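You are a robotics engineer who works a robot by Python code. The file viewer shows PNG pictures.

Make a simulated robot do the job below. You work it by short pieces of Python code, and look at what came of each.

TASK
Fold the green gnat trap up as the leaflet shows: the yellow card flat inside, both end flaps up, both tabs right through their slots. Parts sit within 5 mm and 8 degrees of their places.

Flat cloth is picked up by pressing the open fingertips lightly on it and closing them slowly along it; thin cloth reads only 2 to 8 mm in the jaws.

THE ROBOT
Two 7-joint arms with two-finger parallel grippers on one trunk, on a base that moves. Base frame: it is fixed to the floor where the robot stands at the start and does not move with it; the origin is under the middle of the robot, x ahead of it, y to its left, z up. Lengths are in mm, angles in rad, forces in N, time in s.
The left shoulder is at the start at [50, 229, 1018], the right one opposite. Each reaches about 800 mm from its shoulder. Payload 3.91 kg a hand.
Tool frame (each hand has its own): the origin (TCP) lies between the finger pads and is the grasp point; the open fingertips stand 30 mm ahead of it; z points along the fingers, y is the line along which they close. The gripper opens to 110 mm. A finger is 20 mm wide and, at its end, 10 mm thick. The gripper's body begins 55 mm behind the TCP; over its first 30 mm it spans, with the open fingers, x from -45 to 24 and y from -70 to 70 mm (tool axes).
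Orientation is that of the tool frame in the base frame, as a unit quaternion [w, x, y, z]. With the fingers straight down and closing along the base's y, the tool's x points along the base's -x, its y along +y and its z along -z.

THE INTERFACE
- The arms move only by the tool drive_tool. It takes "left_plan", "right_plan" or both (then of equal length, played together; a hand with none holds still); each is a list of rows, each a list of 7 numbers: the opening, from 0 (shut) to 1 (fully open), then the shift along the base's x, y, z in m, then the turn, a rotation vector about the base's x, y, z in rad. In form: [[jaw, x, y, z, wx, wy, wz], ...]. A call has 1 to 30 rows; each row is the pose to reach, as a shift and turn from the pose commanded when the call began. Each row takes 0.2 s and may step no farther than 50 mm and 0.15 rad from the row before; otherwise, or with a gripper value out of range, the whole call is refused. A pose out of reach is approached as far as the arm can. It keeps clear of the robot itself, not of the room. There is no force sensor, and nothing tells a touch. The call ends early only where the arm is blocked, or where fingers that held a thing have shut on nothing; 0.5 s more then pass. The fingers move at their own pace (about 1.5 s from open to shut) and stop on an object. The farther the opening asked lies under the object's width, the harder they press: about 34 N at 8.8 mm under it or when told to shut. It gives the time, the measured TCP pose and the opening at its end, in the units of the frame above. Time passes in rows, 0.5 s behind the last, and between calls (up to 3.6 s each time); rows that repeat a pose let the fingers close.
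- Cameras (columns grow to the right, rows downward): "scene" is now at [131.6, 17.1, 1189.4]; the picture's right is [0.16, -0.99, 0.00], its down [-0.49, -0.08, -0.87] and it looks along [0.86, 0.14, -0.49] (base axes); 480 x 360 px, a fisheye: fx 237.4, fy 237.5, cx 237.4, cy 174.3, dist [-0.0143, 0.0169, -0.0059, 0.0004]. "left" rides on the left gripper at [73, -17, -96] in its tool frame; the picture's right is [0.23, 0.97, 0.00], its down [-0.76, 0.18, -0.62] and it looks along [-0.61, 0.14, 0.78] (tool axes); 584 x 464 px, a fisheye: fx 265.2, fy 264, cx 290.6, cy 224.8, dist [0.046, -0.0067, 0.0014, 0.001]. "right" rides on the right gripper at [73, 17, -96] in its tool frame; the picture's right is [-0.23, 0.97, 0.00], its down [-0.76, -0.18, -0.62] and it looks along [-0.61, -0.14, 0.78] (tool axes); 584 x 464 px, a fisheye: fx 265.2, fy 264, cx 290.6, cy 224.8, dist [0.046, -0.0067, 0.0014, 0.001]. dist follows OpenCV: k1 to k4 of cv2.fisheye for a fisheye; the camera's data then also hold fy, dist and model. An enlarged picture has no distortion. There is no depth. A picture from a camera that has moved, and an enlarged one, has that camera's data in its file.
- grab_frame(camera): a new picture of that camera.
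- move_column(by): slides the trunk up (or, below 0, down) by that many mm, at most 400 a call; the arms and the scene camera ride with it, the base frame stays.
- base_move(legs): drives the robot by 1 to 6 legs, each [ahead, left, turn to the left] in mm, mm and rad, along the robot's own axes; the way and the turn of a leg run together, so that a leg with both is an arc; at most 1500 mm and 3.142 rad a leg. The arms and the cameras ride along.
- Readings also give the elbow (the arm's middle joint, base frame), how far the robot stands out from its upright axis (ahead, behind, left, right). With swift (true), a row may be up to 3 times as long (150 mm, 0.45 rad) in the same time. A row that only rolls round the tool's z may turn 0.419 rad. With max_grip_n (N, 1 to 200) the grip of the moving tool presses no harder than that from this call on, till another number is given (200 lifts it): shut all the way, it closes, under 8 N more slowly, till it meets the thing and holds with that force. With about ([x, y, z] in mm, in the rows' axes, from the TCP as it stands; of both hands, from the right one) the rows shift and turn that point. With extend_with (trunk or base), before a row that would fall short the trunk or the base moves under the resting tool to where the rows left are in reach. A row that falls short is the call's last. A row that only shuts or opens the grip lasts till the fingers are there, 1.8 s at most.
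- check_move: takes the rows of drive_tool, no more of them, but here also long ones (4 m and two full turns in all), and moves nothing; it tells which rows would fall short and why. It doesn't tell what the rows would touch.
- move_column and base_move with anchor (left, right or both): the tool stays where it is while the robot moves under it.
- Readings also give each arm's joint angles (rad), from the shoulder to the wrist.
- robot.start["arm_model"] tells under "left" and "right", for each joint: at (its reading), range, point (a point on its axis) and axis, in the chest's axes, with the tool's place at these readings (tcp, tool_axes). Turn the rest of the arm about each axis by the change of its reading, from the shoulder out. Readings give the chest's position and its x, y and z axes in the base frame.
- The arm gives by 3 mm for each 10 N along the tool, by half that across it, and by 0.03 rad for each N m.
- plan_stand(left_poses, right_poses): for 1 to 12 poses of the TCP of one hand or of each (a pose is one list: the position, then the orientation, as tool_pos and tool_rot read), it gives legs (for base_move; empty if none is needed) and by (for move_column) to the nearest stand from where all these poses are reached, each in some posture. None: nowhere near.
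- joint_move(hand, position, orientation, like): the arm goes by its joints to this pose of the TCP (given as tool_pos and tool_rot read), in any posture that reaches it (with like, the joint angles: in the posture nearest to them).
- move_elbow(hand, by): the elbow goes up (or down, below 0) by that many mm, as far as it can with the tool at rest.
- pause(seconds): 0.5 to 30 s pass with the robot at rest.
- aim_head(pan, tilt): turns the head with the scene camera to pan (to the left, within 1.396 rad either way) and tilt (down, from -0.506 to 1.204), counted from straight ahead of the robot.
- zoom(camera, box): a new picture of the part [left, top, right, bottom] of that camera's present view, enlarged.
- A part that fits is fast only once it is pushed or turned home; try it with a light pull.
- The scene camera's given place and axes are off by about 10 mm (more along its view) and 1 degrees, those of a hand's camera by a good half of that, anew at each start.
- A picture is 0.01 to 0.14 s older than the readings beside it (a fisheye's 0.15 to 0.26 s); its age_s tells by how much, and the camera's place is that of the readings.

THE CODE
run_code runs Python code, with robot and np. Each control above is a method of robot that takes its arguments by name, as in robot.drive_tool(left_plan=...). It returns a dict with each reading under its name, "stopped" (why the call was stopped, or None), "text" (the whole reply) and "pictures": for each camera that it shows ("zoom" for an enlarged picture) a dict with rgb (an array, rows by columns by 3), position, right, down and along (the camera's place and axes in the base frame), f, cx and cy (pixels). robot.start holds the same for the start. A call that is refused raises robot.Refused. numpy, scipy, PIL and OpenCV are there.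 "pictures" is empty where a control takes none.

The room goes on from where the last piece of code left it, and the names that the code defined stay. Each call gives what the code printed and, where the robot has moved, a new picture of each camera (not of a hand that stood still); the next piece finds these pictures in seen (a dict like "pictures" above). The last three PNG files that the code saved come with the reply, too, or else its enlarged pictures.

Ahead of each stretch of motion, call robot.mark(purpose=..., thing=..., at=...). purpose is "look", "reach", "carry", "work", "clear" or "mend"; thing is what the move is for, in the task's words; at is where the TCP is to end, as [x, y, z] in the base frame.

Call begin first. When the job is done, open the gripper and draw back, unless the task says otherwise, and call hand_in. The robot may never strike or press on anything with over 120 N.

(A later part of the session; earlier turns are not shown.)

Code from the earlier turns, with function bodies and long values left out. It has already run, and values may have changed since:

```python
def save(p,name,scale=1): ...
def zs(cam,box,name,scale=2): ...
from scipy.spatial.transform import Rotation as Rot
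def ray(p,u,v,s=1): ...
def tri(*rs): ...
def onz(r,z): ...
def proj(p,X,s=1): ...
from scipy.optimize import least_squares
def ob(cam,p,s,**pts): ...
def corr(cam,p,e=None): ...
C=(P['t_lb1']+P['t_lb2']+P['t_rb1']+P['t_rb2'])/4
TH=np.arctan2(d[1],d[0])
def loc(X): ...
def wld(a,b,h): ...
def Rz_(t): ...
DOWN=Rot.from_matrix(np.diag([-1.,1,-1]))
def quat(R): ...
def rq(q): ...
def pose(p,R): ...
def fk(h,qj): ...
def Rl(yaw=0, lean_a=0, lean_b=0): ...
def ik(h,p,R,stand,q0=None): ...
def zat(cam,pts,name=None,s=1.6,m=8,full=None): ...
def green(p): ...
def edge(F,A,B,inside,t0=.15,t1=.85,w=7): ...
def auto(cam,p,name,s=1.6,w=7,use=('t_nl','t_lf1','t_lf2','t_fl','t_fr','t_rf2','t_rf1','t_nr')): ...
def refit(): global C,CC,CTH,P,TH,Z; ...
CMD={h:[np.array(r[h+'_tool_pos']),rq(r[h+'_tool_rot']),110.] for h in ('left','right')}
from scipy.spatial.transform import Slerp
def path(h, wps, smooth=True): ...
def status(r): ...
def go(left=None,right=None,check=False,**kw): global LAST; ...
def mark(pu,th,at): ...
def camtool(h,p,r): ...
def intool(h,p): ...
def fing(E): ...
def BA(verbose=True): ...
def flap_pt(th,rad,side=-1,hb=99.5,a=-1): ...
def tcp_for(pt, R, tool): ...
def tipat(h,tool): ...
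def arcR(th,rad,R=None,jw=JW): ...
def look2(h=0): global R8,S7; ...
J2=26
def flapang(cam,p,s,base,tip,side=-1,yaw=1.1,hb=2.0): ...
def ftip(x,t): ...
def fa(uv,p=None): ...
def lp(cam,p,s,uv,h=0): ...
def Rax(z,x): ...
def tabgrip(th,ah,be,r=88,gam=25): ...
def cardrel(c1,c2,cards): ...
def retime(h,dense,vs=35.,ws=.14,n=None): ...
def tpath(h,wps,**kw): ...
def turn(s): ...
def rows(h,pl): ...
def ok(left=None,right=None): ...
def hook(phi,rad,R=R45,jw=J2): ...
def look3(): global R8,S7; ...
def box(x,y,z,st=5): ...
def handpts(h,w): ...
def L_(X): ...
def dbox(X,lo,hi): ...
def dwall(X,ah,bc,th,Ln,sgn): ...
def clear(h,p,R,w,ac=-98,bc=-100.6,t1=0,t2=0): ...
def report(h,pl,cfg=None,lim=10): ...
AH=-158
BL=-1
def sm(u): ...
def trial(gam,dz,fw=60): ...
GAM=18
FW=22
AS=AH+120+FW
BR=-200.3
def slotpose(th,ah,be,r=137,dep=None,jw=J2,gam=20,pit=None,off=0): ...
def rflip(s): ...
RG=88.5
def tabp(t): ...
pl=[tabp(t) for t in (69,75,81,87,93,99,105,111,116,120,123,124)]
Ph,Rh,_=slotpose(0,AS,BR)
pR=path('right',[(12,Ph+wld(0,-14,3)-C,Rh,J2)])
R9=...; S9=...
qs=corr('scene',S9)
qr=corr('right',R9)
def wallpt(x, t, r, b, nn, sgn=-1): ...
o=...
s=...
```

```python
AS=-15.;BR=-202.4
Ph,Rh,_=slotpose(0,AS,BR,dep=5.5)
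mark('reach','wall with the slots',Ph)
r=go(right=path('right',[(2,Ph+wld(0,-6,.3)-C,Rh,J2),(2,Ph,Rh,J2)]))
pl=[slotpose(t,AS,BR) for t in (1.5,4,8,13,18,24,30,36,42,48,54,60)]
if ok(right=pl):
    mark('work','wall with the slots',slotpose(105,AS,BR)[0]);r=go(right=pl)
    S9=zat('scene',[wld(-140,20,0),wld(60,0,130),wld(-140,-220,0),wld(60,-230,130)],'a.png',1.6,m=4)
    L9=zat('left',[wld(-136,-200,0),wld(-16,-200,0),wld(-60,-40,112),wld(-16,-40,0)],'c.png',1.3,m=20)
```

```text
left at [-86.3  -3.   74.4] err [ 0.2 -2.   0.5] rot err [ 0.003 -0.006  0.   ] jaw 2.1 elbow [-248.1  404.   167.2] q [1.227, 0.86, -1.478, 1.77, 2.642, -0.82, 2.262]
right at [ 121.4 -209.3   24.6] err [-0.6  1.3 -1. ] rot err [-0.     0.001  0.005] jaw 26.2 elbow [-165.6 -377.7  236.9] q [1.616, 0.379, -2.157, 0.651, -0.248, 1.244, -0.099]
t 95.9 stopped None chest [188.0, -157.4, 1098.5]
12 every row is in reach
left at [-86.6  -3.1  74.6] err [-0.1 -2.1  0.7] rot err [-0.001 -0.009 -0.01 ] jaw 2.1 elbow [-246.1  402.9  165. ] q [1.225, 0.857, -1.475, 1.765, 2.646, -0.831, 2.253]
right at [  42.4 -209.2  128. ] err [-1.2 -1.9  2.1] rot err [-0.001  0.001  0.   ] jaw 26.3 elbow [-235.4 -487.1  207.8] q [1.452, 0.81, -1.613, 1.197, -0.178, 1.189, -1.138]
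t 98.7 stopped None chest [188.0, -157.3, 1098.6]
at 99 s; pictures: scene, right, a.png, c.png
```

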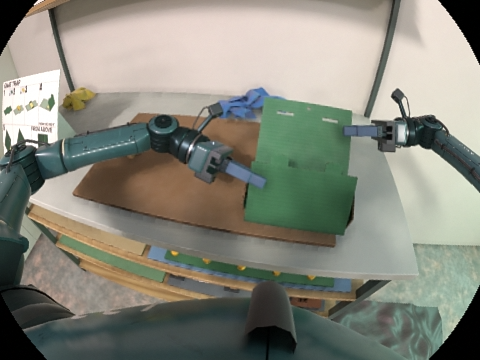

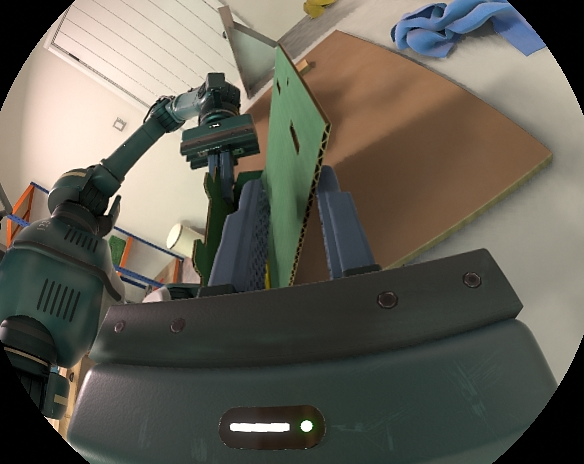

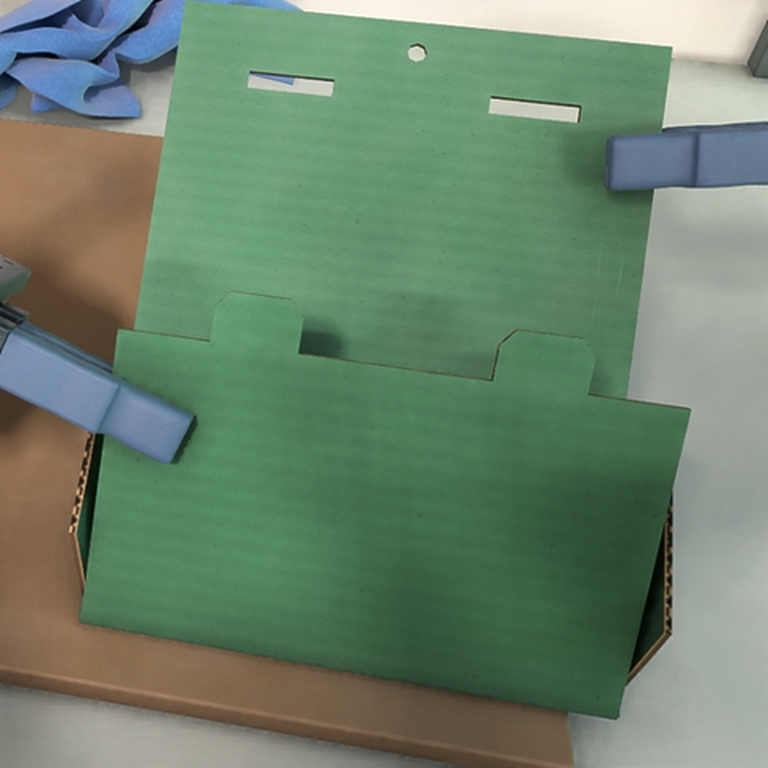

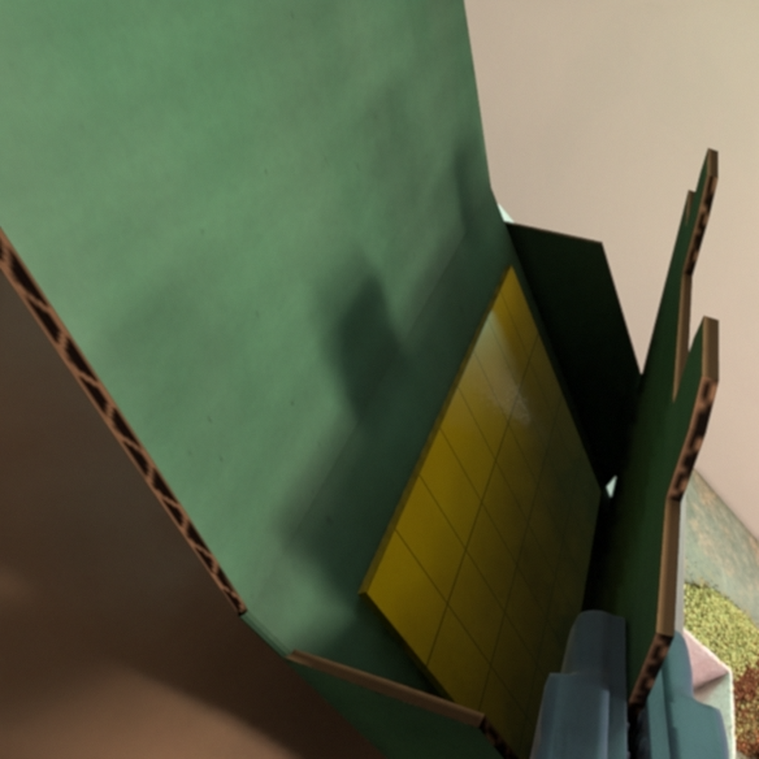

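```python
Sa=zat('scene',[wld(-136,10,0),wld(-90,0,70)],'a.png',1.6,m=12)
Sb=zat('scene',[wld(-136,-210,0),wld(-90,-205,70)],'b.png',1.6,m=12)
full=robot.grab_frame(camera='left')['pictures']['left'];save(full,'c.png',1.6)
def model(x,part,r,b,nn):
    # x: tab hinge a, centre b, yaw, tab wall angle, floor tilt, slot wall angle (all from level), hinge lift
    t1,fl,t2=x[3:6];H=np.array([0,.3+x[6]])
    if part=='tab': v=H+r*np.array([-np.cos(t1),np.sin(t1)])+nn*np.array([np.sin(t1),np.cos(t1)])
    elif part=='floor': v=H+r*np.array([np.cos(fl),np.sin(fl)])+nn*np.array([-np.sin(fl),np.cos(fl)])
    else: v=H+120*np.array([np.cos(fl),np.sin(fl)])+r*np.array([np.cos(t2),np.sin(t2)])+nn*np.array([-np.sin(t2),np.cos(t2)])
    return wld(x[0],x[1],0)+Rz_(TH+x[2]).apply([v[0],b,v[1]])
def fit(obs,x0):
    s=least_squares(lambda x:np.r_[np.concatenate([(proj(corr(c,p),model(x,*a),sc)-uv)/(p['f']*sc)*np.linalg.norm(model(x,*a)-p['position']) for c,p,sc,a,uv in obs]),x[6]*.7],x0)
    print('hinge',s.x[:2],'yaw,t1,floor,t2',np.degrees(s.x[2:6]),'lift',s.x[6].round(1),s.fun.round(1));return s.x
o=[('scene',S9,1.6,a,uv) for a,uv in [(('tab',0,100,-1.5),(80,621)),(('tab',0,-100,-1.5),(618,717)),(('tab',116,100,-1.5),(119,330)),(('tab',116,-100,-1.5),(691,409)),(('slot',152,-100,1.5),(672,47)),(('slot',138.5,0,1.5),(417,52)),(('slot',123.6,68,1.5),(249,71)),(('slot',123.6,-68,1.5),(581,105))]]
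o+=[('left',L9,1.3,('slot',0,100,1.5),(247,609)),('right',seen['right'],1,('slot',152,-100,1.5),(326,124)),('right',seen['right'],1,('slot',152,100,1.5),(277,43))]
X7=fit(o,[-135,-102,0,2.14,.3,1.0,0])
```

```text
hinge [-137.092 -102.609] yaw,t1,floor,t2 [ -0.339 124.312  22.719  42.93 ] lift 0.3 [ 0.7  0.9  0.7  0.3  0.4  0.1 -0.1  0.3  0.2 -0.2 -0.3  0.7 -0.3  0.1
 -0.1  0.6 -0.4  1.1 -1.  -0.3  0.8 -3.1  0.2]
at 99 s; pictures: a.png, b.png, c.png
```

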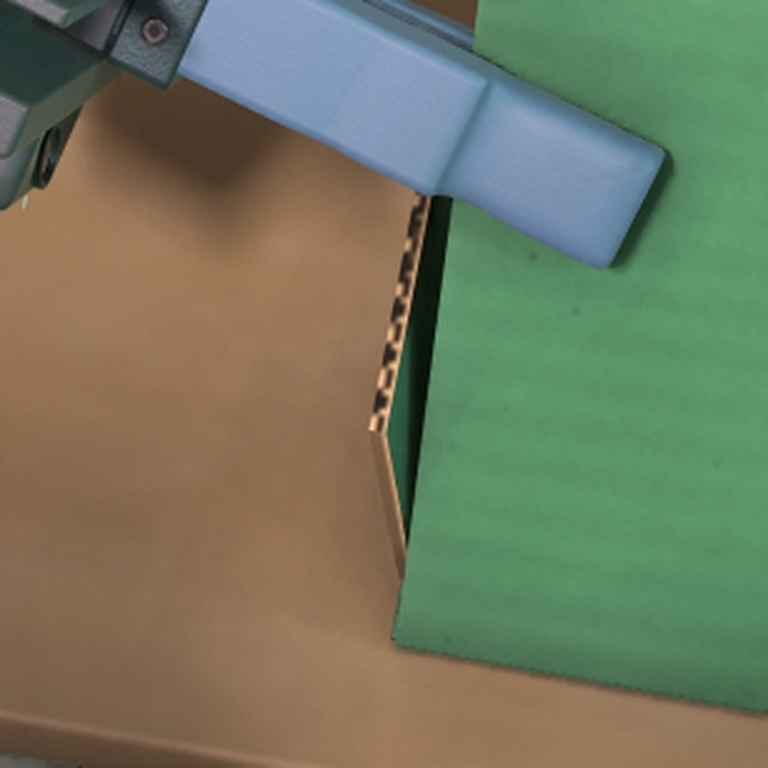

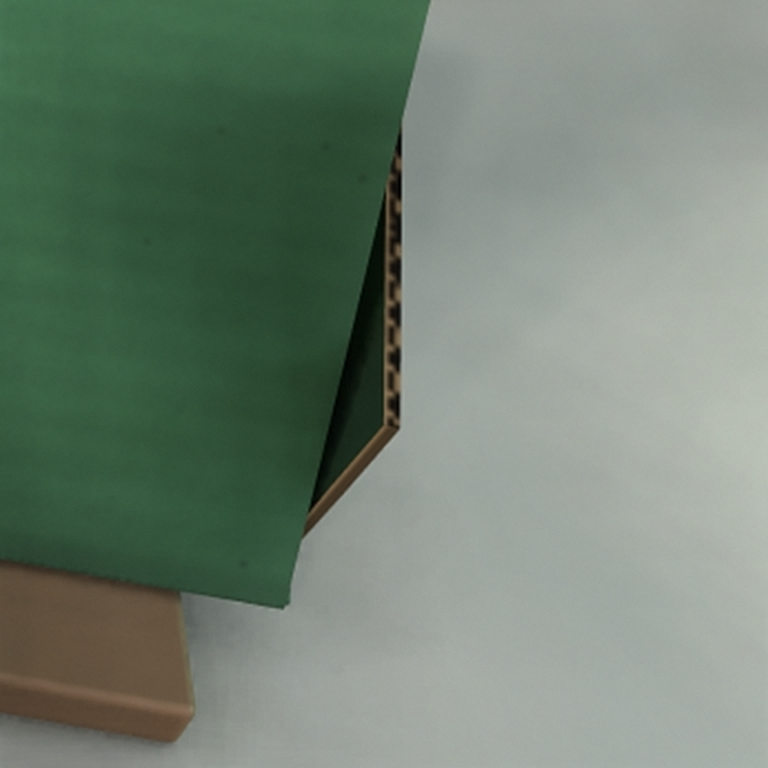

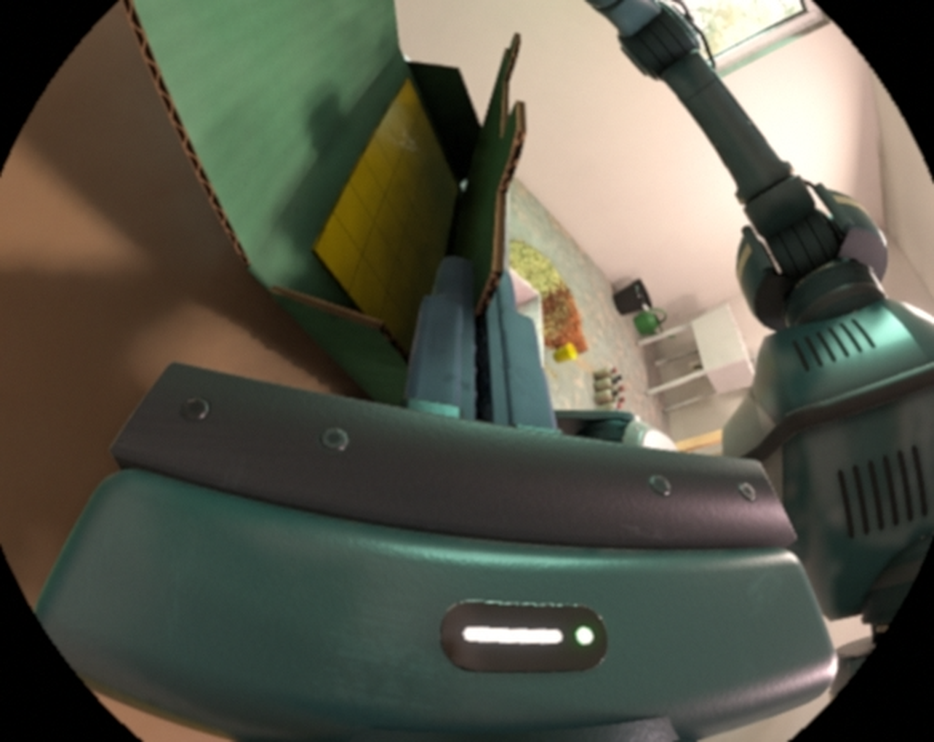

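```python
def onpart(x,part,cam,p,sc,uv,nn):
    s=least_squares(lambda v:proj(corr(cam,p),model(x,part,v[0],v[1],nn),sc)-uv,[60,0]);return s.x.round(1)
print('card now',[onpart(X7,'floor','left',L9,1.3,uv,3.5) for uv in [(366,593),(513,267),(603,487)]],'crease',onpart(X7,'floor','left',L9,1.3,(247,609),1.5),'flap base',onpart(X7,'floor','left',L9,1.3,(293,652),1.5),onpart(X7,'floor','left',L9,1.3,(507,223),1.5))
for p,uv,sd in ((Sa,(386,431),1),(Sb,(385,424),-1)):
    print(min((np.linalg.norm(proj(corr('scene',p),model(X7,'floor',27,sd*(100+30*np.cos(t)-1.5*np.sin(t)),30*np.sin(t)+1.5*np.cos(t)),1.6)-uv).round(1),np.degrees(t)) for t in np.radians(np.arange(50,110,.5))))
def slotgrip(fl,th,r=137,ah=-136.,be=-202.6,gam=20,dep=24,jw=0.,off=0):
    f=np.radians(fl);t=np.radians(th);g=np.radians(gam);er=np.array([np.cos(t),0,np.sin(t)]);n=np.array([-np.sin(t),0,np.cos(t)])
    R=Rax(np.array([0,np.cos(g),0])-er*np.sin(g),er)
    return tcp_for(np.array([ah+120*np.cos(f),be,-1.5+120*np.sin(f)])+r*er+off*n,R,[0,0,30-dep]),R,jw
g=slotgrip(15,44,jw=18.);print(loc(g[0]),loc(CMD['right'][0]))
pR=path('right',[(7,*g)])
pl=[slotgrip(15*(1-sm(u/.45)),44+60*u) for u in np.linspace(0,1,15)[1:]]
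ok(right=pR+pl)
```

```text
card now [array([102.4,  76.6]), array([ 98.6, -94.1]), array([ 13.5, -91.2])] crease [119.7  98.9] flap base [109.6  98.8] [ 106.1 -113.9]
(np.float64(0.6), np.float64(76.0))
(np.float64(6.7), np.float64(77.5))
[  79.9 -208.2  128.2] [  43.6 -207.2  125.9]
21 every row is in reach
at 99 s; pictures: scene
```

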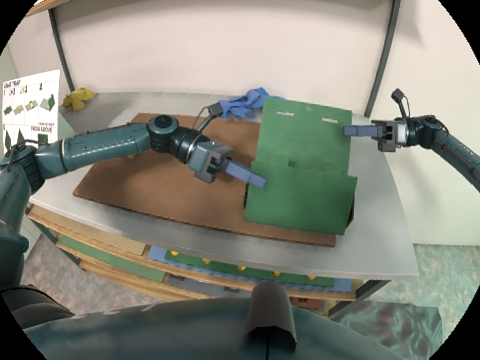

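```python
mark('mend','wall with the slots',g[0])
r=go(right=pR)
def look4(extra=()):
    global S9,L9,R9
    S9=zat('scene',[wld(-140,20,0),wld(-140,-220,0),CMD['right'][0]+[0,0,20],CMD['right'][0]+wld(0,210,20)-C],'a.png',1.6,m=6)
    L9=zat('left',[wld(-136,-200,0),wld(-16,-200,0),wld(-60,-40,112),wld(-16,-10,0),wld(-40,-200,130)],'c.png',1.3,m=20)
look4()
```

```text
left at [-84.3  -2.8  75.3] err [ 2.2 -1.8  1.4] rot err [-0.008 -0.006  0.012] jaw 2.1 elbow [-249.5  407.5  165.5] q [1.218, 0.864, -1.473, 1.775, 2.649, -0.808, 2.253]
right at [  79.5 -207.5  128.4] err [-0.5  0.7  0.2] rot err [ 0.004  0.003 -0.002] jaw 18.3 elbow [-171.8 -390.7  211.2] q [1.489, 0.436, -1.672, 0.527, -0.178, 1.71, -0.906]
t 100.4 stopped None chest [188.0, -157.3, 1098.5]
at 100 s; pictures: scene, right, a.png, c.png
```

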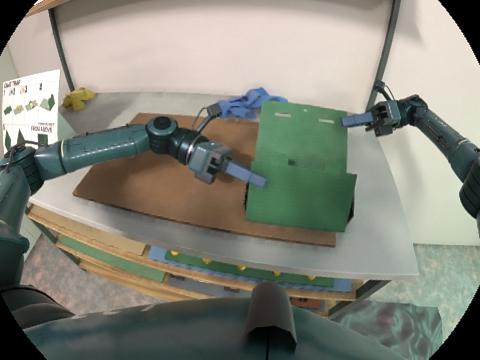

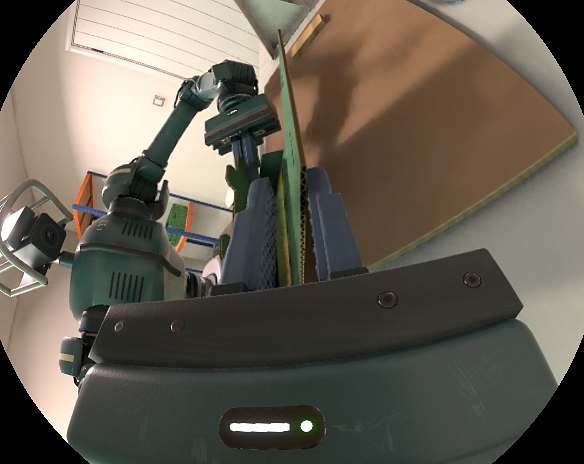

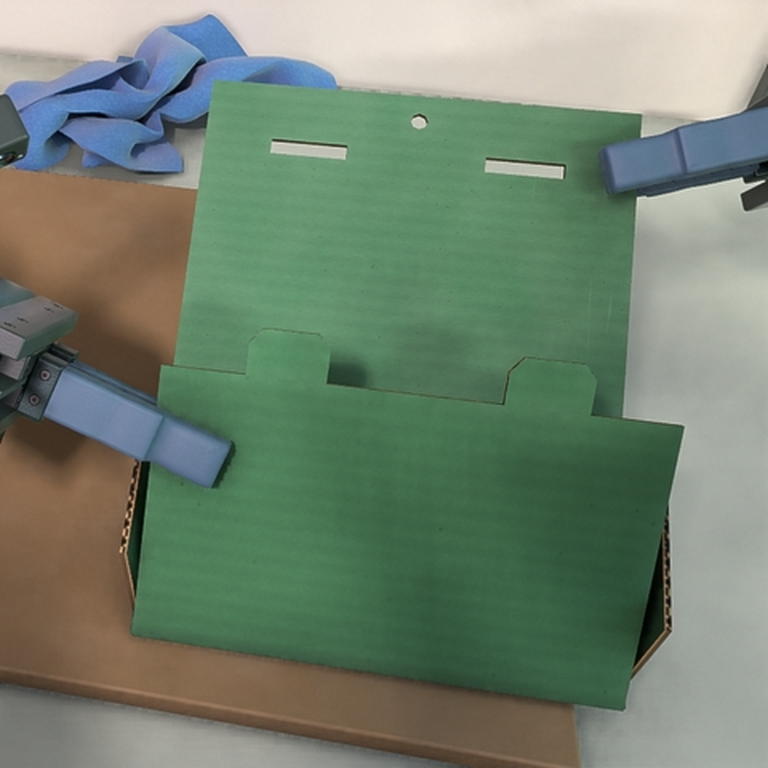

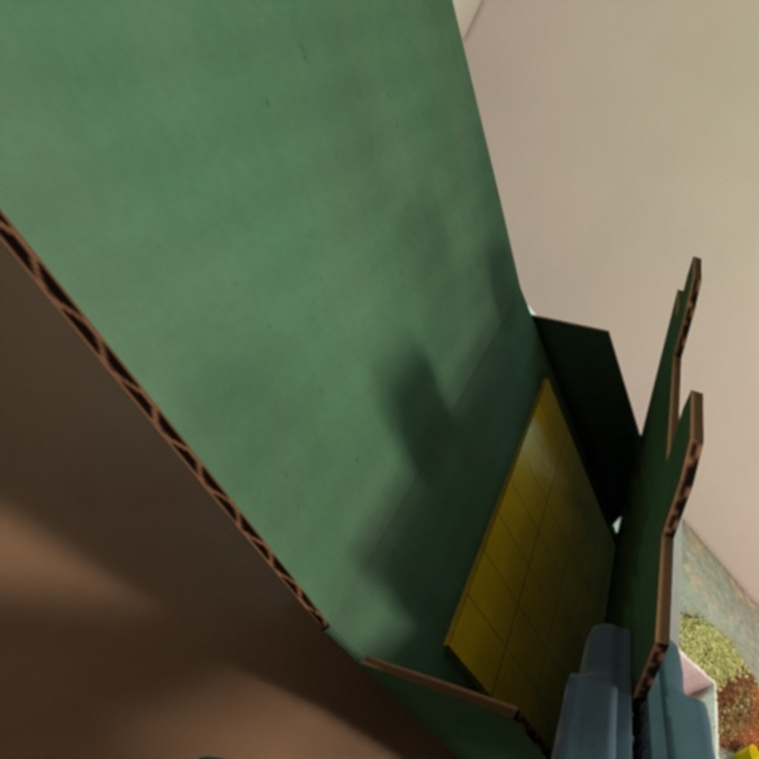

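```python
o=[('scene',S9,1.6,a,uv) for a,uv in [(('tab',0,100,-1.5),(131,633)),(('tab',0,-100,-1.5),(625,708)),(('tab',116,100,-1.5),(161,366)),(('tab',116,-100,-1.5),(684,426)),(('slot',152,-100,1.5),(642,114)),(('slot',152,100,1.5),(212,82)),(('slot',138.5,0,1.5),(419,121)),(('slot',123.6,68,1.5),(271,139)),(('slot',123.6,-68,1.5),(566,164))]]
o+=[('left',L9,1.3,('slot',0,100,1.5),(329,624)),('right',seen['right'],1,('slot',152,100,1.5),(277,30))]
X7=fit(o,X7)
print('card now',[onpart(X7,'floor','left',L9,1.3,uv,3.5) for uv in [(452,647),(549,380)]],'crease',onpart(X7,'floor','left',L9,1.3,(329,624),1.5),'flap base',onpart(X7,'floor','left',L9,1.3,(367,658),1.5))
```

```text
hinge [-132.615 -104.164] yaw,t1,floor,t2 [  1.189 124.137  23.221  34.854] lift 0.5 [ 1.   0.2 -0.4  0.1  1.4 -0.5  0.1  0.6 -1.1  0.9  0.9 -1.8  0.   0.9
  0.7 -0.3 -0.7  0.8  0.3  1.6 -0.9 -2.   0.3]
card now [array([91.5, 77.6]), array([ 88.6, -90.5])] crease [120.5  98.9] flap base [110.3  98.6]
at 100 s; pictures: none, as the robot has not moved
```

```python
RS=128.;kw=dict(r=RS,ah=-135.,be=-201.5)
g=slotgrip(22,37,jw=10.,**kw);print(loc(g[0]))
pR=path('right',[(3,*g)])+[(g[0],g[1],0.)]
pl=[slotgrip(f,t,**kw) for f,t in zip((21,19,16.5,13.5,10.5,7.5,4.5,2,.5,0),(38,40,42.5,45.5,48.5,51.5,54.5,57,59,60))]
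if ok(right=pR+pl):
    mark('mend','wall with the slots',pl[-1][0]);r=go(right=pR);r=go(right=pl);look4()
```

```text
[  80.1 -207.1  123.7]
14 every row is in reach
left at [-85.4  -1.4  73.3] err [ 1.1 -0.4 -0.6] rot err [-0.003  0.002  0.006] jaw 2.1 elbow [-249.   405.   162.1] q [1.222, 0.866, -1.477, 1.773, 2.648, -0.813, 2.26]
right at [  77.9 -208.3  123.9] err [-2.2 -1.1  0.1] rot err [-0.002  0.002 -0.001] jaw 2.6 elbow [-166.8 -371.1  203.1] q [1.47, 0.37, -1.672, 0.4, -0.159, 1.798, -0.812]
t 101.9 stopped None chest [188.0, -157.3, 1098.6]
left at [-85.3  -1.1  73.3] err [ 1.2 -0.1 -0.6] rot err [0.    0.    0.002] jaw 2.1 elbow [-249.   405.   162.1] q [1.227, 0.866, -1.478, 1.773, 2.648, -0.817, 2.265]
right at [  50.7 -208.1  113.2] err [ 0.7 -1.   0. ] rot err [ 0.004  0.003 -0.002] jaw 2.5 elbow [-206.1 -452.   218.4] q [1.506, 0.667, -1.693, 0.97, -0.229, 1.415, -1.141]
t 104.2 stopped None chest [187.7, -158.0, 1097.5]
at 104 s; pictures: scene, right, a.png, c.png
```

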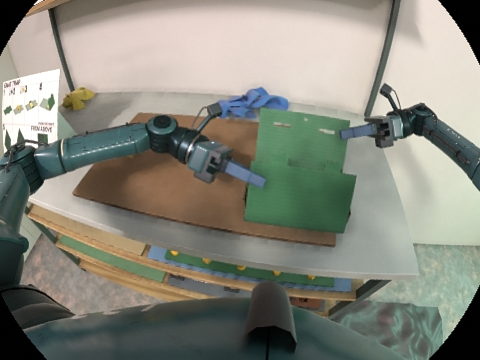

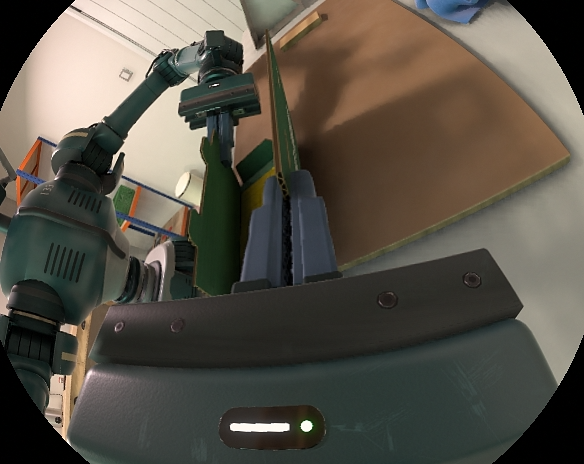

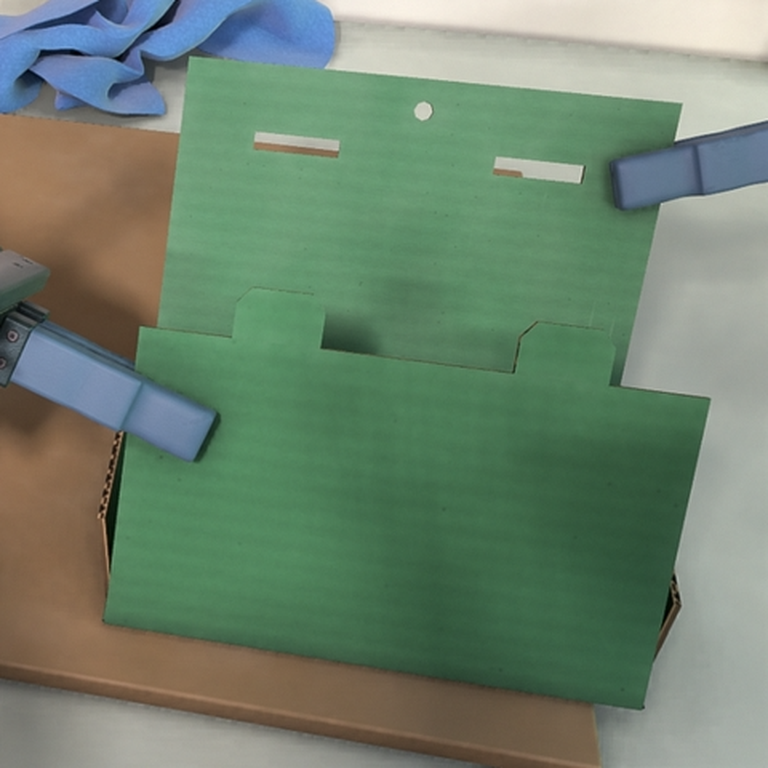

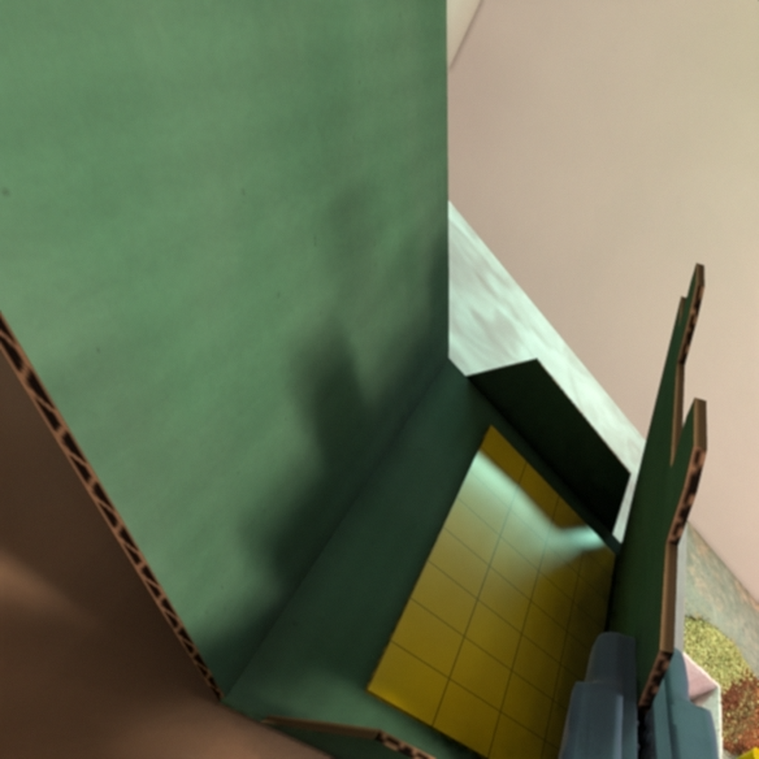

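```python
o=[('scene',S9,1.6,a,uv) for a,uv in [(('tab',0,100,-1.5),(104,620)),(('tab',0,-100,-1.5),(643,708)),(('tab',116,100,-1.5),(140,327)),(('tab',116,-100,-1.5),(710,399)),(('slot',152,-100,1.5),(682,103)),(('slot',152,100,1.5),(190,56)),(('slot',138.5,0,1.5),(423,111)),(('slot',123.6,68,1.5),(255,131)),(('slot',123.6,-68,1.5),(586,164))]]
o+=[('left',L9,1.3,('slot',0,100,1.5),(223,696)),('left',L9,1.3,('slot',0,-100,1.5),(448,357))]
X7=fit(o,X7)
def flapfit(x,cam,p,sc,uv,sd,r=27): return min((np.linalg.norm(proj(corr(cam,p),model(x,'floor',r,sd*(100+30*np.cos(t)-1.5*np.sin(t)),30*np.sin(t)+1.5*np.cos(t)),sc)-uv).round(1),np.degrees(t).round(1)) for t in np.radians(np.arange(50,175,.5)))
print(flapfit(X7,'scene',S9,1.6,(106,517),1),flapfit(X7,'scene',S9,1.6,(674,602),-1))
pl=[tabp(t) for t in (122,117,111,104,97,90,84,79,75,74)]
if ok(pl):
    mark('mend','wall with the tabs',pl[-1][0]);r=go(pl)
    S9=zat('scene',[wld(-180,20,110),wld(-180,-220,110),wld(60,0,130),wld(60,-200,130)],'a.png',2,m=4)
    L9=zat('left',[wld(-136,-200,0),wld(-16,-200,0),wld(-136,-10,0),wld(-16,-10,0)],'c.png',1.3,m=20)
```

```text
hinge [-134.888 -101.904] yaw,t1,floor,t2 [  0.561 124.51    2.019  58.485] lift -0.0 [ 0.2  0.3 -0.  -0.   0.1 -0.3  0.1  0.1 -0.  -0.3 -0.1 -0.6  0.3  0.
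  0.3 -0.3 -0.4  0.4  0.1  0.  -0.3  0.6 -0. ]
(np.float64(0.1), np.float64(78.0)) (np.float64(0.3), np.float64(78.0))
10 every row is in reach
left at [-163.4   -0.9   85.7] err [-0.1  0.1  0.1] rot err [-0.003 -0.007  0.005] jaw 2.1 elbow [-307.5  447.6  163. ] q [1.094, 1.1, -1.401, 2.281, 2.089, -0.374, 1.941]
right at [  50.3 -207.6  113.3] err [ 0.3 -0.4  0.1] rot err [0.002 0.008 0.001] jaw 2.5 elbow [-206.1 -452.   218.4] q [1.51, 0.665, -1.695, 0.974, -0.229, 1.415, -1.133]
t 106.5 stopped None chest [187.7, -158.1, 1097.0]
at 107 s; pictures: scene, left, a.png, c.png
```

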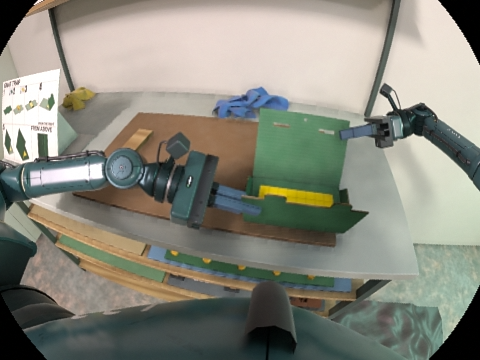

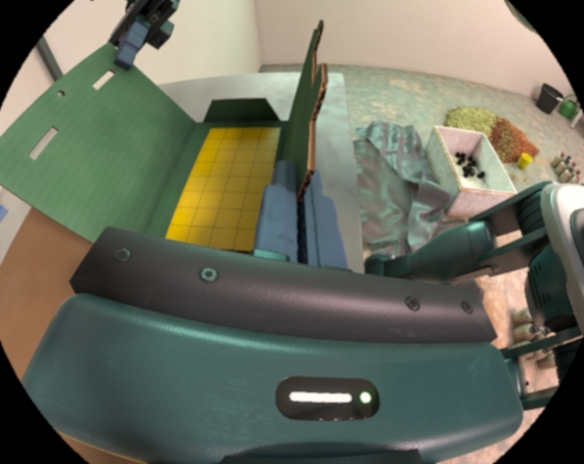

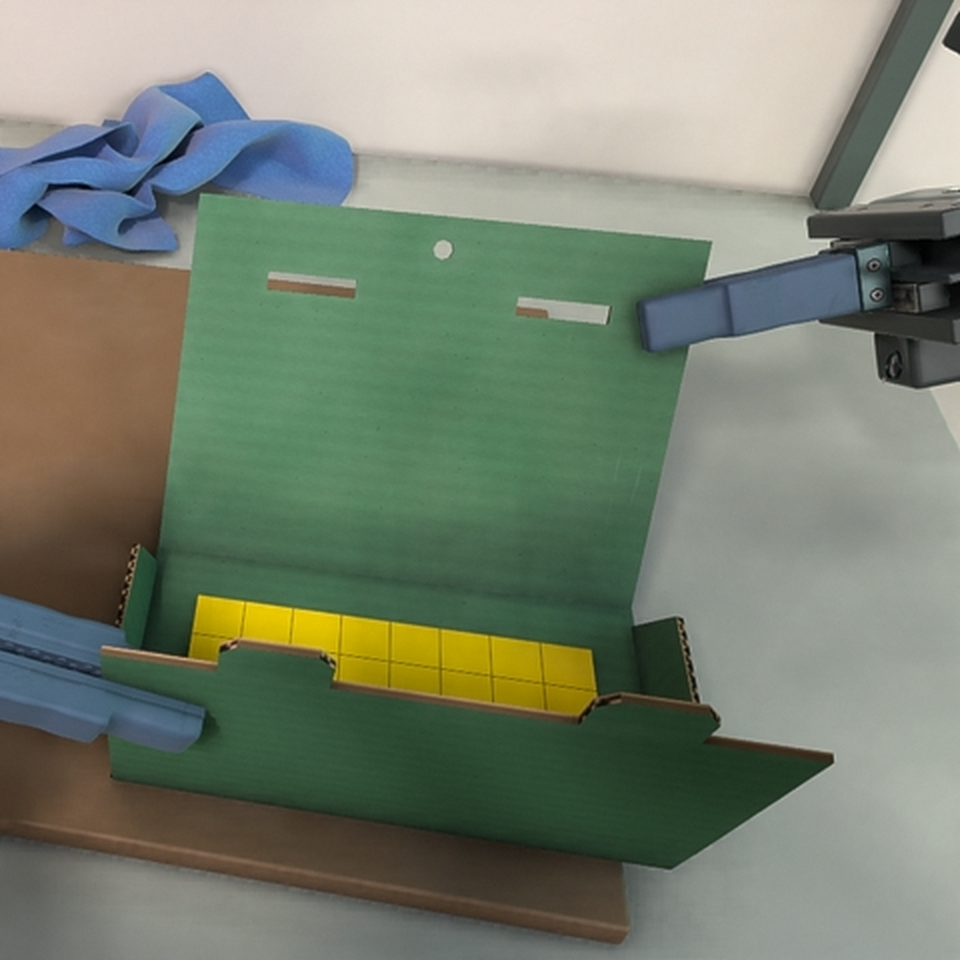

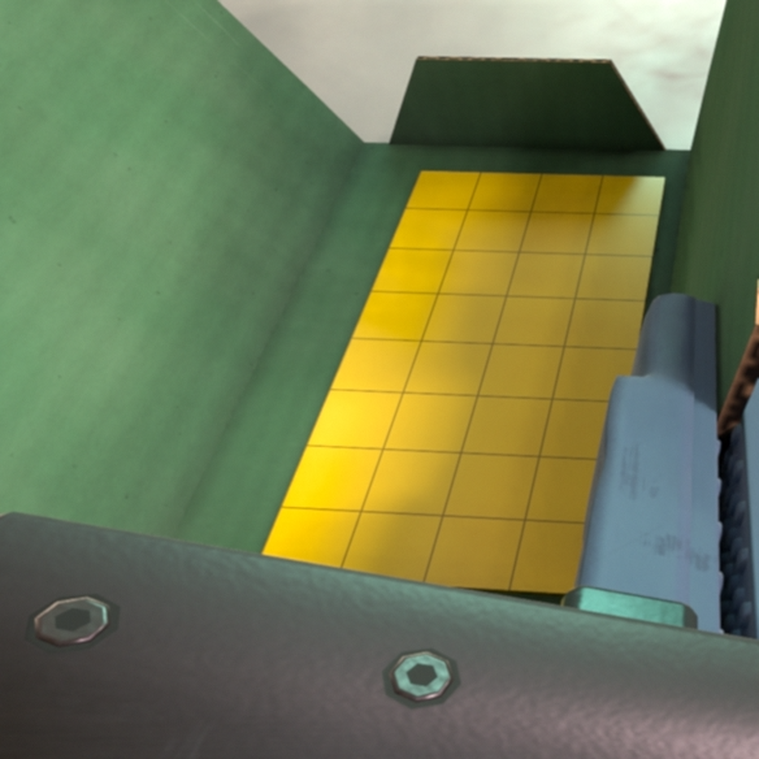

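```python
o=[('scene',S9,2,a,uv) for a,uv in [(('tab',0,100,-1.5),(110,777)),(('tab',0,-100,-1.5),(672,868)),(('tab',116,100,1.5),(101,645)),(('tab',116,-100,1.5),(833,753)),(('slot',152,-100,1.5),(712,241)),(('slot',152,100,1.5),(199,193)),(('slot',138.5,0,1.5),(443,249)),(('slot',0,-100,1.5),(631,609))]]
o+=[('left',L9,1.3,('slot',0,-100,1.5),(364,142)),('left',L9,1.3,('floor',1,-100,1.5),(690,151))]
X7=fit(o,X7)
print('card',[onpart(X7,'floor','scene',S9,2,uv,3.5) for uv in [(197,596),(593,649)]],[onpart(X7,'floor','left',L9,1.3,uv,3.5) for uv in [(422,171),(664,177),(512,591)]],'flapbase',[onpart(X7,'floor','left',L9,1.3,uv,1.5) for uv in [(390,144),(664,150)]])
print(flapfit(X7,'scene',S9,2,(141,545),1,93),flapfit(X7,'scene',S9,2,(675,617),-1,93))
AC,BC=-75.,-101.5
def flapgrip(sd,lean,a=AC,hh=40):
    R=Rl(-180+.5,0,-sd*lean);return wld(a,BC+sd*100,.5)-R.apply([0,0,hh]),R
p0=CMD['left'][0];R0=CMD['left'][1];z0=R0.apply([0,0,1]);Pf,Rf_=flapgrip(1,14);sl=Slerp([0,1],Rot.concatenate([R0,Rf_]))
pL=tpath('left',[(3,p0-42*z0,R0,22),(8,wld(-115,45,100),sl(.55),28),(6,Pf+wld(0,6,42)-C,sl(.99),34),(3,Pf,Rf_,34)],vs=20)
report('left',pL,[dict(ac=AC,bc=BC,t1=76,t2=59)]*len(pL),lim=15);ok(pL)
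print('right flap');report('left',[(*flapgrip(-1,14,AC-8),34),(wld(-86,-104,34),Rl(-180),0),(wld(-75,-104,34),Rl(-180),0),(wld(-80,-104,80),Rl(-180),0)],[dict(ac=AC,bc=BC,t1=76,t2=59)]*4,lim=25)
from scipy.spatial import cKDTree
def handgap(pl,pr):
    A=pl[0]+pl[1].apply(np.vstack(list(handpts('left',max(3,pl[2])).values())));B=pr[0]+pr[1].apply(np.vstack(list(handpts('right',max(3,pr[2])).values())));return cKDTree(A).query(B)[0].min().round(1)
print(handgap((*flapgrip(-1,14,AC-8),34),CMD['right']))
```

```text
hinge [-136.29  -100.894] yaw,t1,floor,t2 [ 0.511 73.782  1.734 57.887] lift 1.1 [ 0.5  0.7 -0.4  0.8  0.4 -0.1  0.4  0.1 -0.4 -1.2  0.8 -1.8  0.2 -0.7
 -0.2  0.6  1.2  2.4 -0.8 -0.2  0.8]
card [array([90.7, 79.3]), array([ 92.3, -81.5])] [array([ 92.8, -82.8]), array([  7.6, -81.6]), array([28.4, 80.2])] flapbase [array([ 110.2, -101.5]), array([   9.6, -100.1])]
(np.float64(3.7), np.float64(78.5)) (np.float64(2.8), np.float64(78.5))
0 [-164.4    8.1   88.6] [('f+', 'tab', 8.6), ('f-', 'tab', -1.1)]
1 [-166.1   24.6   93.9] [('f+', 'tab', 12.2), ('f-', 'tab', -1.3)]
2 [-165.3   41.8   98.5] [('f-', 'tab', 11.8)]
3 [-159.2   45.    99. ] [('f+', 'tab', 14.7)]
4 [-153.5   46.3   99.3] [('f+', 'tab', 13.5)]
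5 [-147.8   46.9   99.5] [('f+', 'tab', 11.8)]
6 [-142.1   47.2   99.7] [('f+', 'tab', 12.4)]
14 [-95.5  28.6  96.8] [('body', 'tab', 14.6)]
19 [-75.   -9.3  58.6] [('f+', 'flap', 14.8), ('f-', 'flap', 12.2)]
20 [-75.  -10.7  45.1] [('f+', 'board', 9.5), ('f-', 'flap', 7.6)]
21 [-75.  -11.2  39.3] [('f+', 'board', 3.7), ('f-', 'board', 14.3), ('f-', 'flap', 5.8)]
22 left hand would fall short: row 10, 11, 12, 13, 14, 15, 16, 17, 18, 19, 20, 21, 22 (row 10: joint 6, 7 at its end (1 is at the shoulder); short by 4.0 mm and 0.105 rad; another posture of the arm reaches the last pose; with extend_with the robot looks for a place from which the rows are in reach)
right flap
0 [ -83.  -191.8   39.3] [('f+', 'flap', 5.8), ('f-', 'table', 15.7), ('f-', 'board', 3.7), ('f-', 'flap', 16.6)]
1 [ -86. -104.   34.] [('f+', 'table', 16.0), ('f+', 'board', 4.0), ('f-', 'table', 16.0), ('f-', 'board', 4.0)]
2 [ -75. -104.   34.] [('f+', 'table', 16.0), ('f+', 'board', 4.0), ('f-', 'table', 16.0), ('f-', 'board', 4.0), ('cam', 'slot', 22.0)]
18.8
at 107 s; pictures: scene
```

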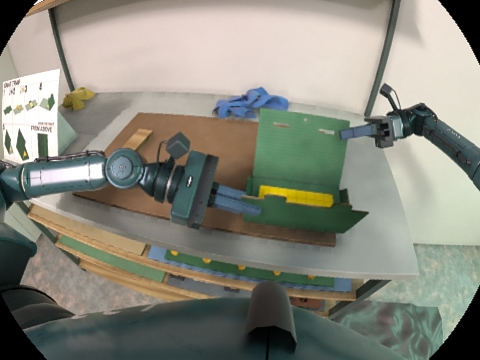

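```python
def Rfl(sd,lean,la=18): return Rz_(TH+.009)*Rot.from_euler('x',sd*lean,degrees=True)*Rot.from_euler('y',la,degrees=True)*DOWN
def flapgrip(sd,lean,a=AC,hh=12):
    R=Rfl(sd,lean);return wld(a,BC+sd*100,1.5)+Rfl(sd,lean,0).apply([0,0,-hh])-R.apply([0,0,30]),R
Pf,Rf_=flapgrip(1,14,AC-6);sl=Slerp([0,1],Rot.concatenate([R0,Rf_]))
pL=tpath('left',[(3,p0-44*z0,R0,22),(8,wld(-115,48,100),sl(.55),28),(6,Pf+wld(0,8,40)-C,sl(.99),36),(3,Pf,Rf_,36)],vs=20)
cf=dict(ac=AC,bc=BC,t1=76,t2=59)
report('left',pL[2:],[cf]*len(pL),lim=16);ok(pL)
print('right flap');report('left',[(*flapgrip(-1,14,AC-8),36),(wld(-80,-104,36),Rfl(0,0),0),(wld(-68,-104,36),Rfl(0,0),0),(wld(-72,-104,80),Rfl(0,0),0)],[cf]*4,lim=25)
print(handgap((*flapgrip(-1,14,AC-8),36),CMD['right']))
```

```text
0 [-165.7   43.6   98.9] [('f-', 'tab', 12.8)]
14 [-71.6  -8.3  60.4] [('f+', 'flap', 14.4), ('f-', 'flap', 14.6)]
15 [-71.6 -10.4  46.7] [('f+', 'flap', 9.1), ('f-', 'board', 9.3)]
16 [-71.6 -11.2  40.8] [('f+', 'board', 14.6), ('f+', 'flap', 7.0), ('f-', 'table', 15.4), ('f-', 'board', 3.4)]
19 every row is in reach
right flap
0 [ -73.8 -191.6   40.8] [('f+', 'table', 15.4), ('f+', 'board', 3.4), ('f+', 'flap', 17.5), ('f-', 'flap', 6.8)]
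1 [ -80. -104.   36.] [('f+', 'table', 16.4), ('f+', 'board', 4.4), ('f-', 'table', 16.4), ('f-', 'board', 4.4), ('cam', 'tab', 20.7)]
2 [ -68. -104.   36.] [('f+', 'table', 16.4), ('f+', 'board', 4.4), ('f-', 'table', 16.4), ('f-', 'board', 4.4)]
29.1
at 107 s; pictures: scene
```

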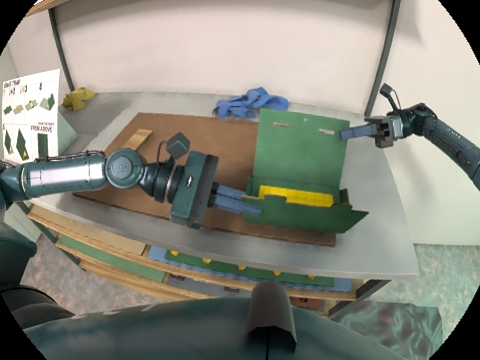

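```python
Pf,Rf_=flapgrip(1,14,AC-4,hh=19)
mark('mend','left end flap',Pf)
r=go([(p0,R0,22.)])
pL=tpath('left',[(3,p0-46*z0,R0,22),(8,wld(-115,50,100),sl(.55),30),(6,Pf+wld(0,8,36)-C,sl(.99),38),(3,Pf,Rf_,38)],vs=20)
r=go(pL)
L9=zat('left',[wld(-130,5,0),wld(-20,5,0),wld(-130,-110,0),wld(-20,-110,0),wld(-110,8,30)],'c.png',1.4,m=15)
S9=zat('scene',[wld(-180,20,110),wld(-180,-220,110),wld(60,0,130),wld(60,-200,130)],'a.png',1.6,m=4)
```

```text
left at [-162.2   -1.5   85.6] err [ 1.1 -0.5 -0. ] rot err [-0.005  0.005  0.002] jaw 21.9 elbow [-308.7  450.1  164.2] q [1.094, 1.096, -1.403, 2.281, 2.093, -0.375, 1.946]
right at [  49.9 -207.1  113.7] err [-0.1  0.1  0.5] rot err [0.005 0.007 0.001] jaw 2.5 elbow [-206.1 -452.   218.4] q [1.508, 0.665, -1.693, 0.972, -0.227, 1.417, -1.136]
t 107.3 stopped None chest [187.7, -158.0, 1097.0]
left at [-68.7 -13.3  48.3] err [ 0.9 -0.4  0.6] rot err [ 0.    -0.     0.001] jaw 38.6 elbow [-144.9  208.8  255.8] q [1.651, 0.155, -1.73, 1.319, 1.887, -1.791, 1.22]
right at [  50.  -207.   113.7] err [-0.   0.1  0.5] rot err [ 0.005  0.007 -0.004] jaw 2.5 elbow [-206.1 -452.   218.4] q [1.506, 0.665, -1.693, 0.972, -0.227, 1.415, -1.138]
t 111.4 stopped None chest [187.8, -158.0, 1097.8]
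at 111 s; pictures: scene, left, c.png, a.png
```

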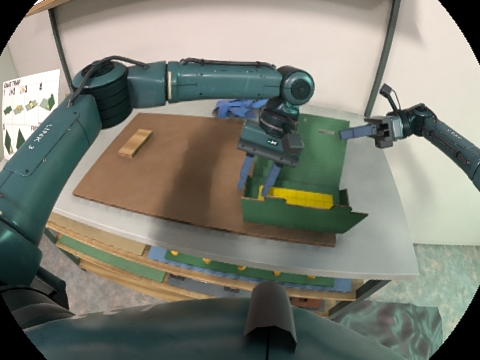

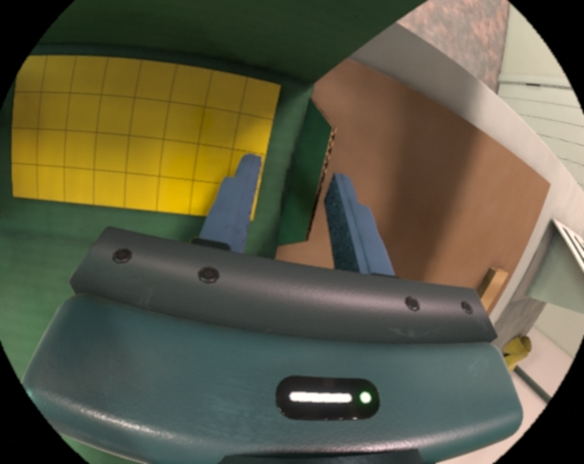

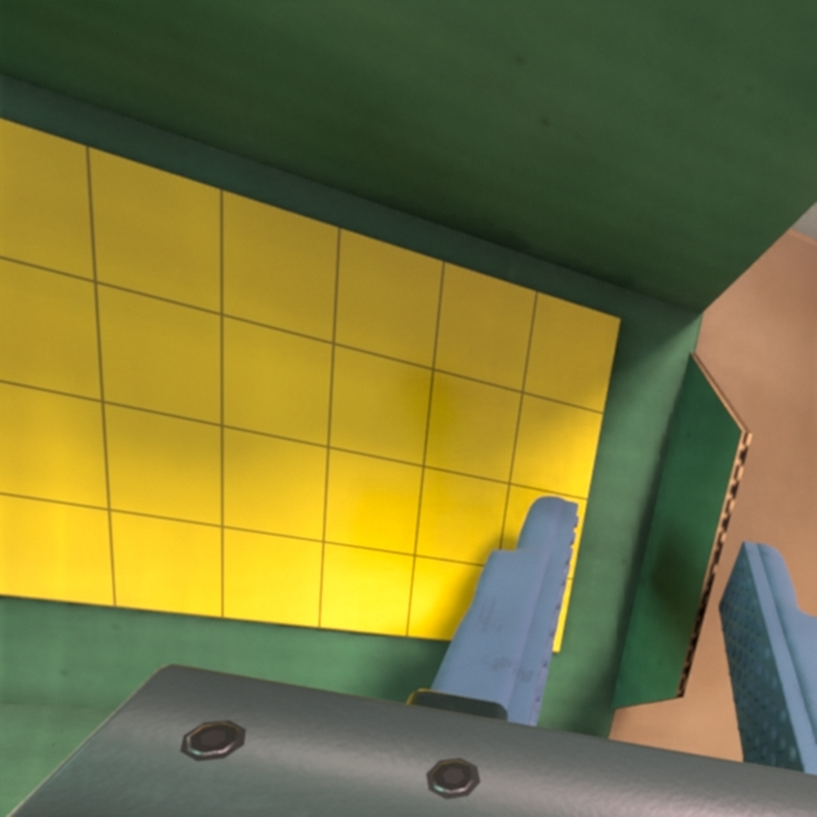

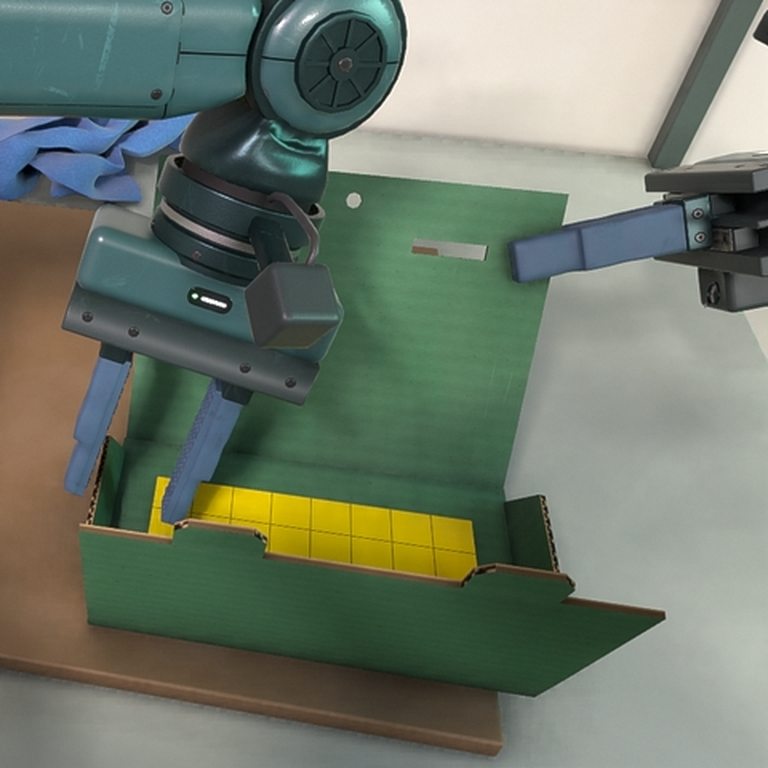

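```python
print([lp('left',L9,1.4,uv,h) for uv,h in [((690,353),0),((615,708),2),((621,318),2),((560,652),4)]],flapang('left',L9,1.4,(690,353),(742,431),side=1,yaw=.5))
mark('mend','left end flap',Pf)
r=go([(Pf,Rf_,0.)],max_grip_n=25)
save(robot.grab_frame(camera='left')['pictures']['left'],'a.png',1.3)
r=go([(Pf,Rf_,36.)],max_grip_n=200)
L9=zat('left',[wld(-130,5,0),wld(-20,5,0),wld(-130,-110,0),wld(-20,-110,0),wld(-110,8,30)],'c.png',1.4,m=15)
```

```text
[array([-124.7,   -2.3]), array([-27.4,  -0.4]), array([-126.9,  -21.4]), array([-44. , -20.7])] (np.float64(8.5), np.float64(80.75))
left at [-68.6 -13.2  48.4] err [ 1.1 -0.3  0.7] rot err [ 0.004 -0.    -0.002] jaw 1.9 elbow [-145.8  208.4  257.9] q [1.653, 0.154, -1.73, 1.318, 1.887, -1.794, 1.222]
right at [  51.3 -208.3  113.9] err [ 1.3 -1.1  0.7] rot err [-0.001  0.006 -0.002] jaw 2.5 elbow [-208.  -454.6  217.1] q [1.51, 0.665, -1.695, 0.97, -0.23, 1.417, -1.136]
t 112.9 stopped None chest [187.8, -158.0, 1097.8]
left at [-68.6 -13.4  48.5] err [ 1.  -0.5  0.8] rot err [0.    0.002 0.001] jaw 35.6 elbow [-144.5  207.5  257.1] q [1.651, 0.155, -1.728, 1.321, 1.887, -1.791, 1.223]
right at [  50.5 -206.9  113.9] err [0.5 0.2 0.7] rot err [ 0.003  0.007 -0.   ] jaw 2.5 elbow [-204.5 -452.1  215.5] q [1.506, 0.665, -1.693, 0.97, -0.227, 1.417, -1.138]
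t 113.7 stopped None chest [187.8, -158.0, 1097.8]
at 114 s; pictures: scene, a.png, c.png
```

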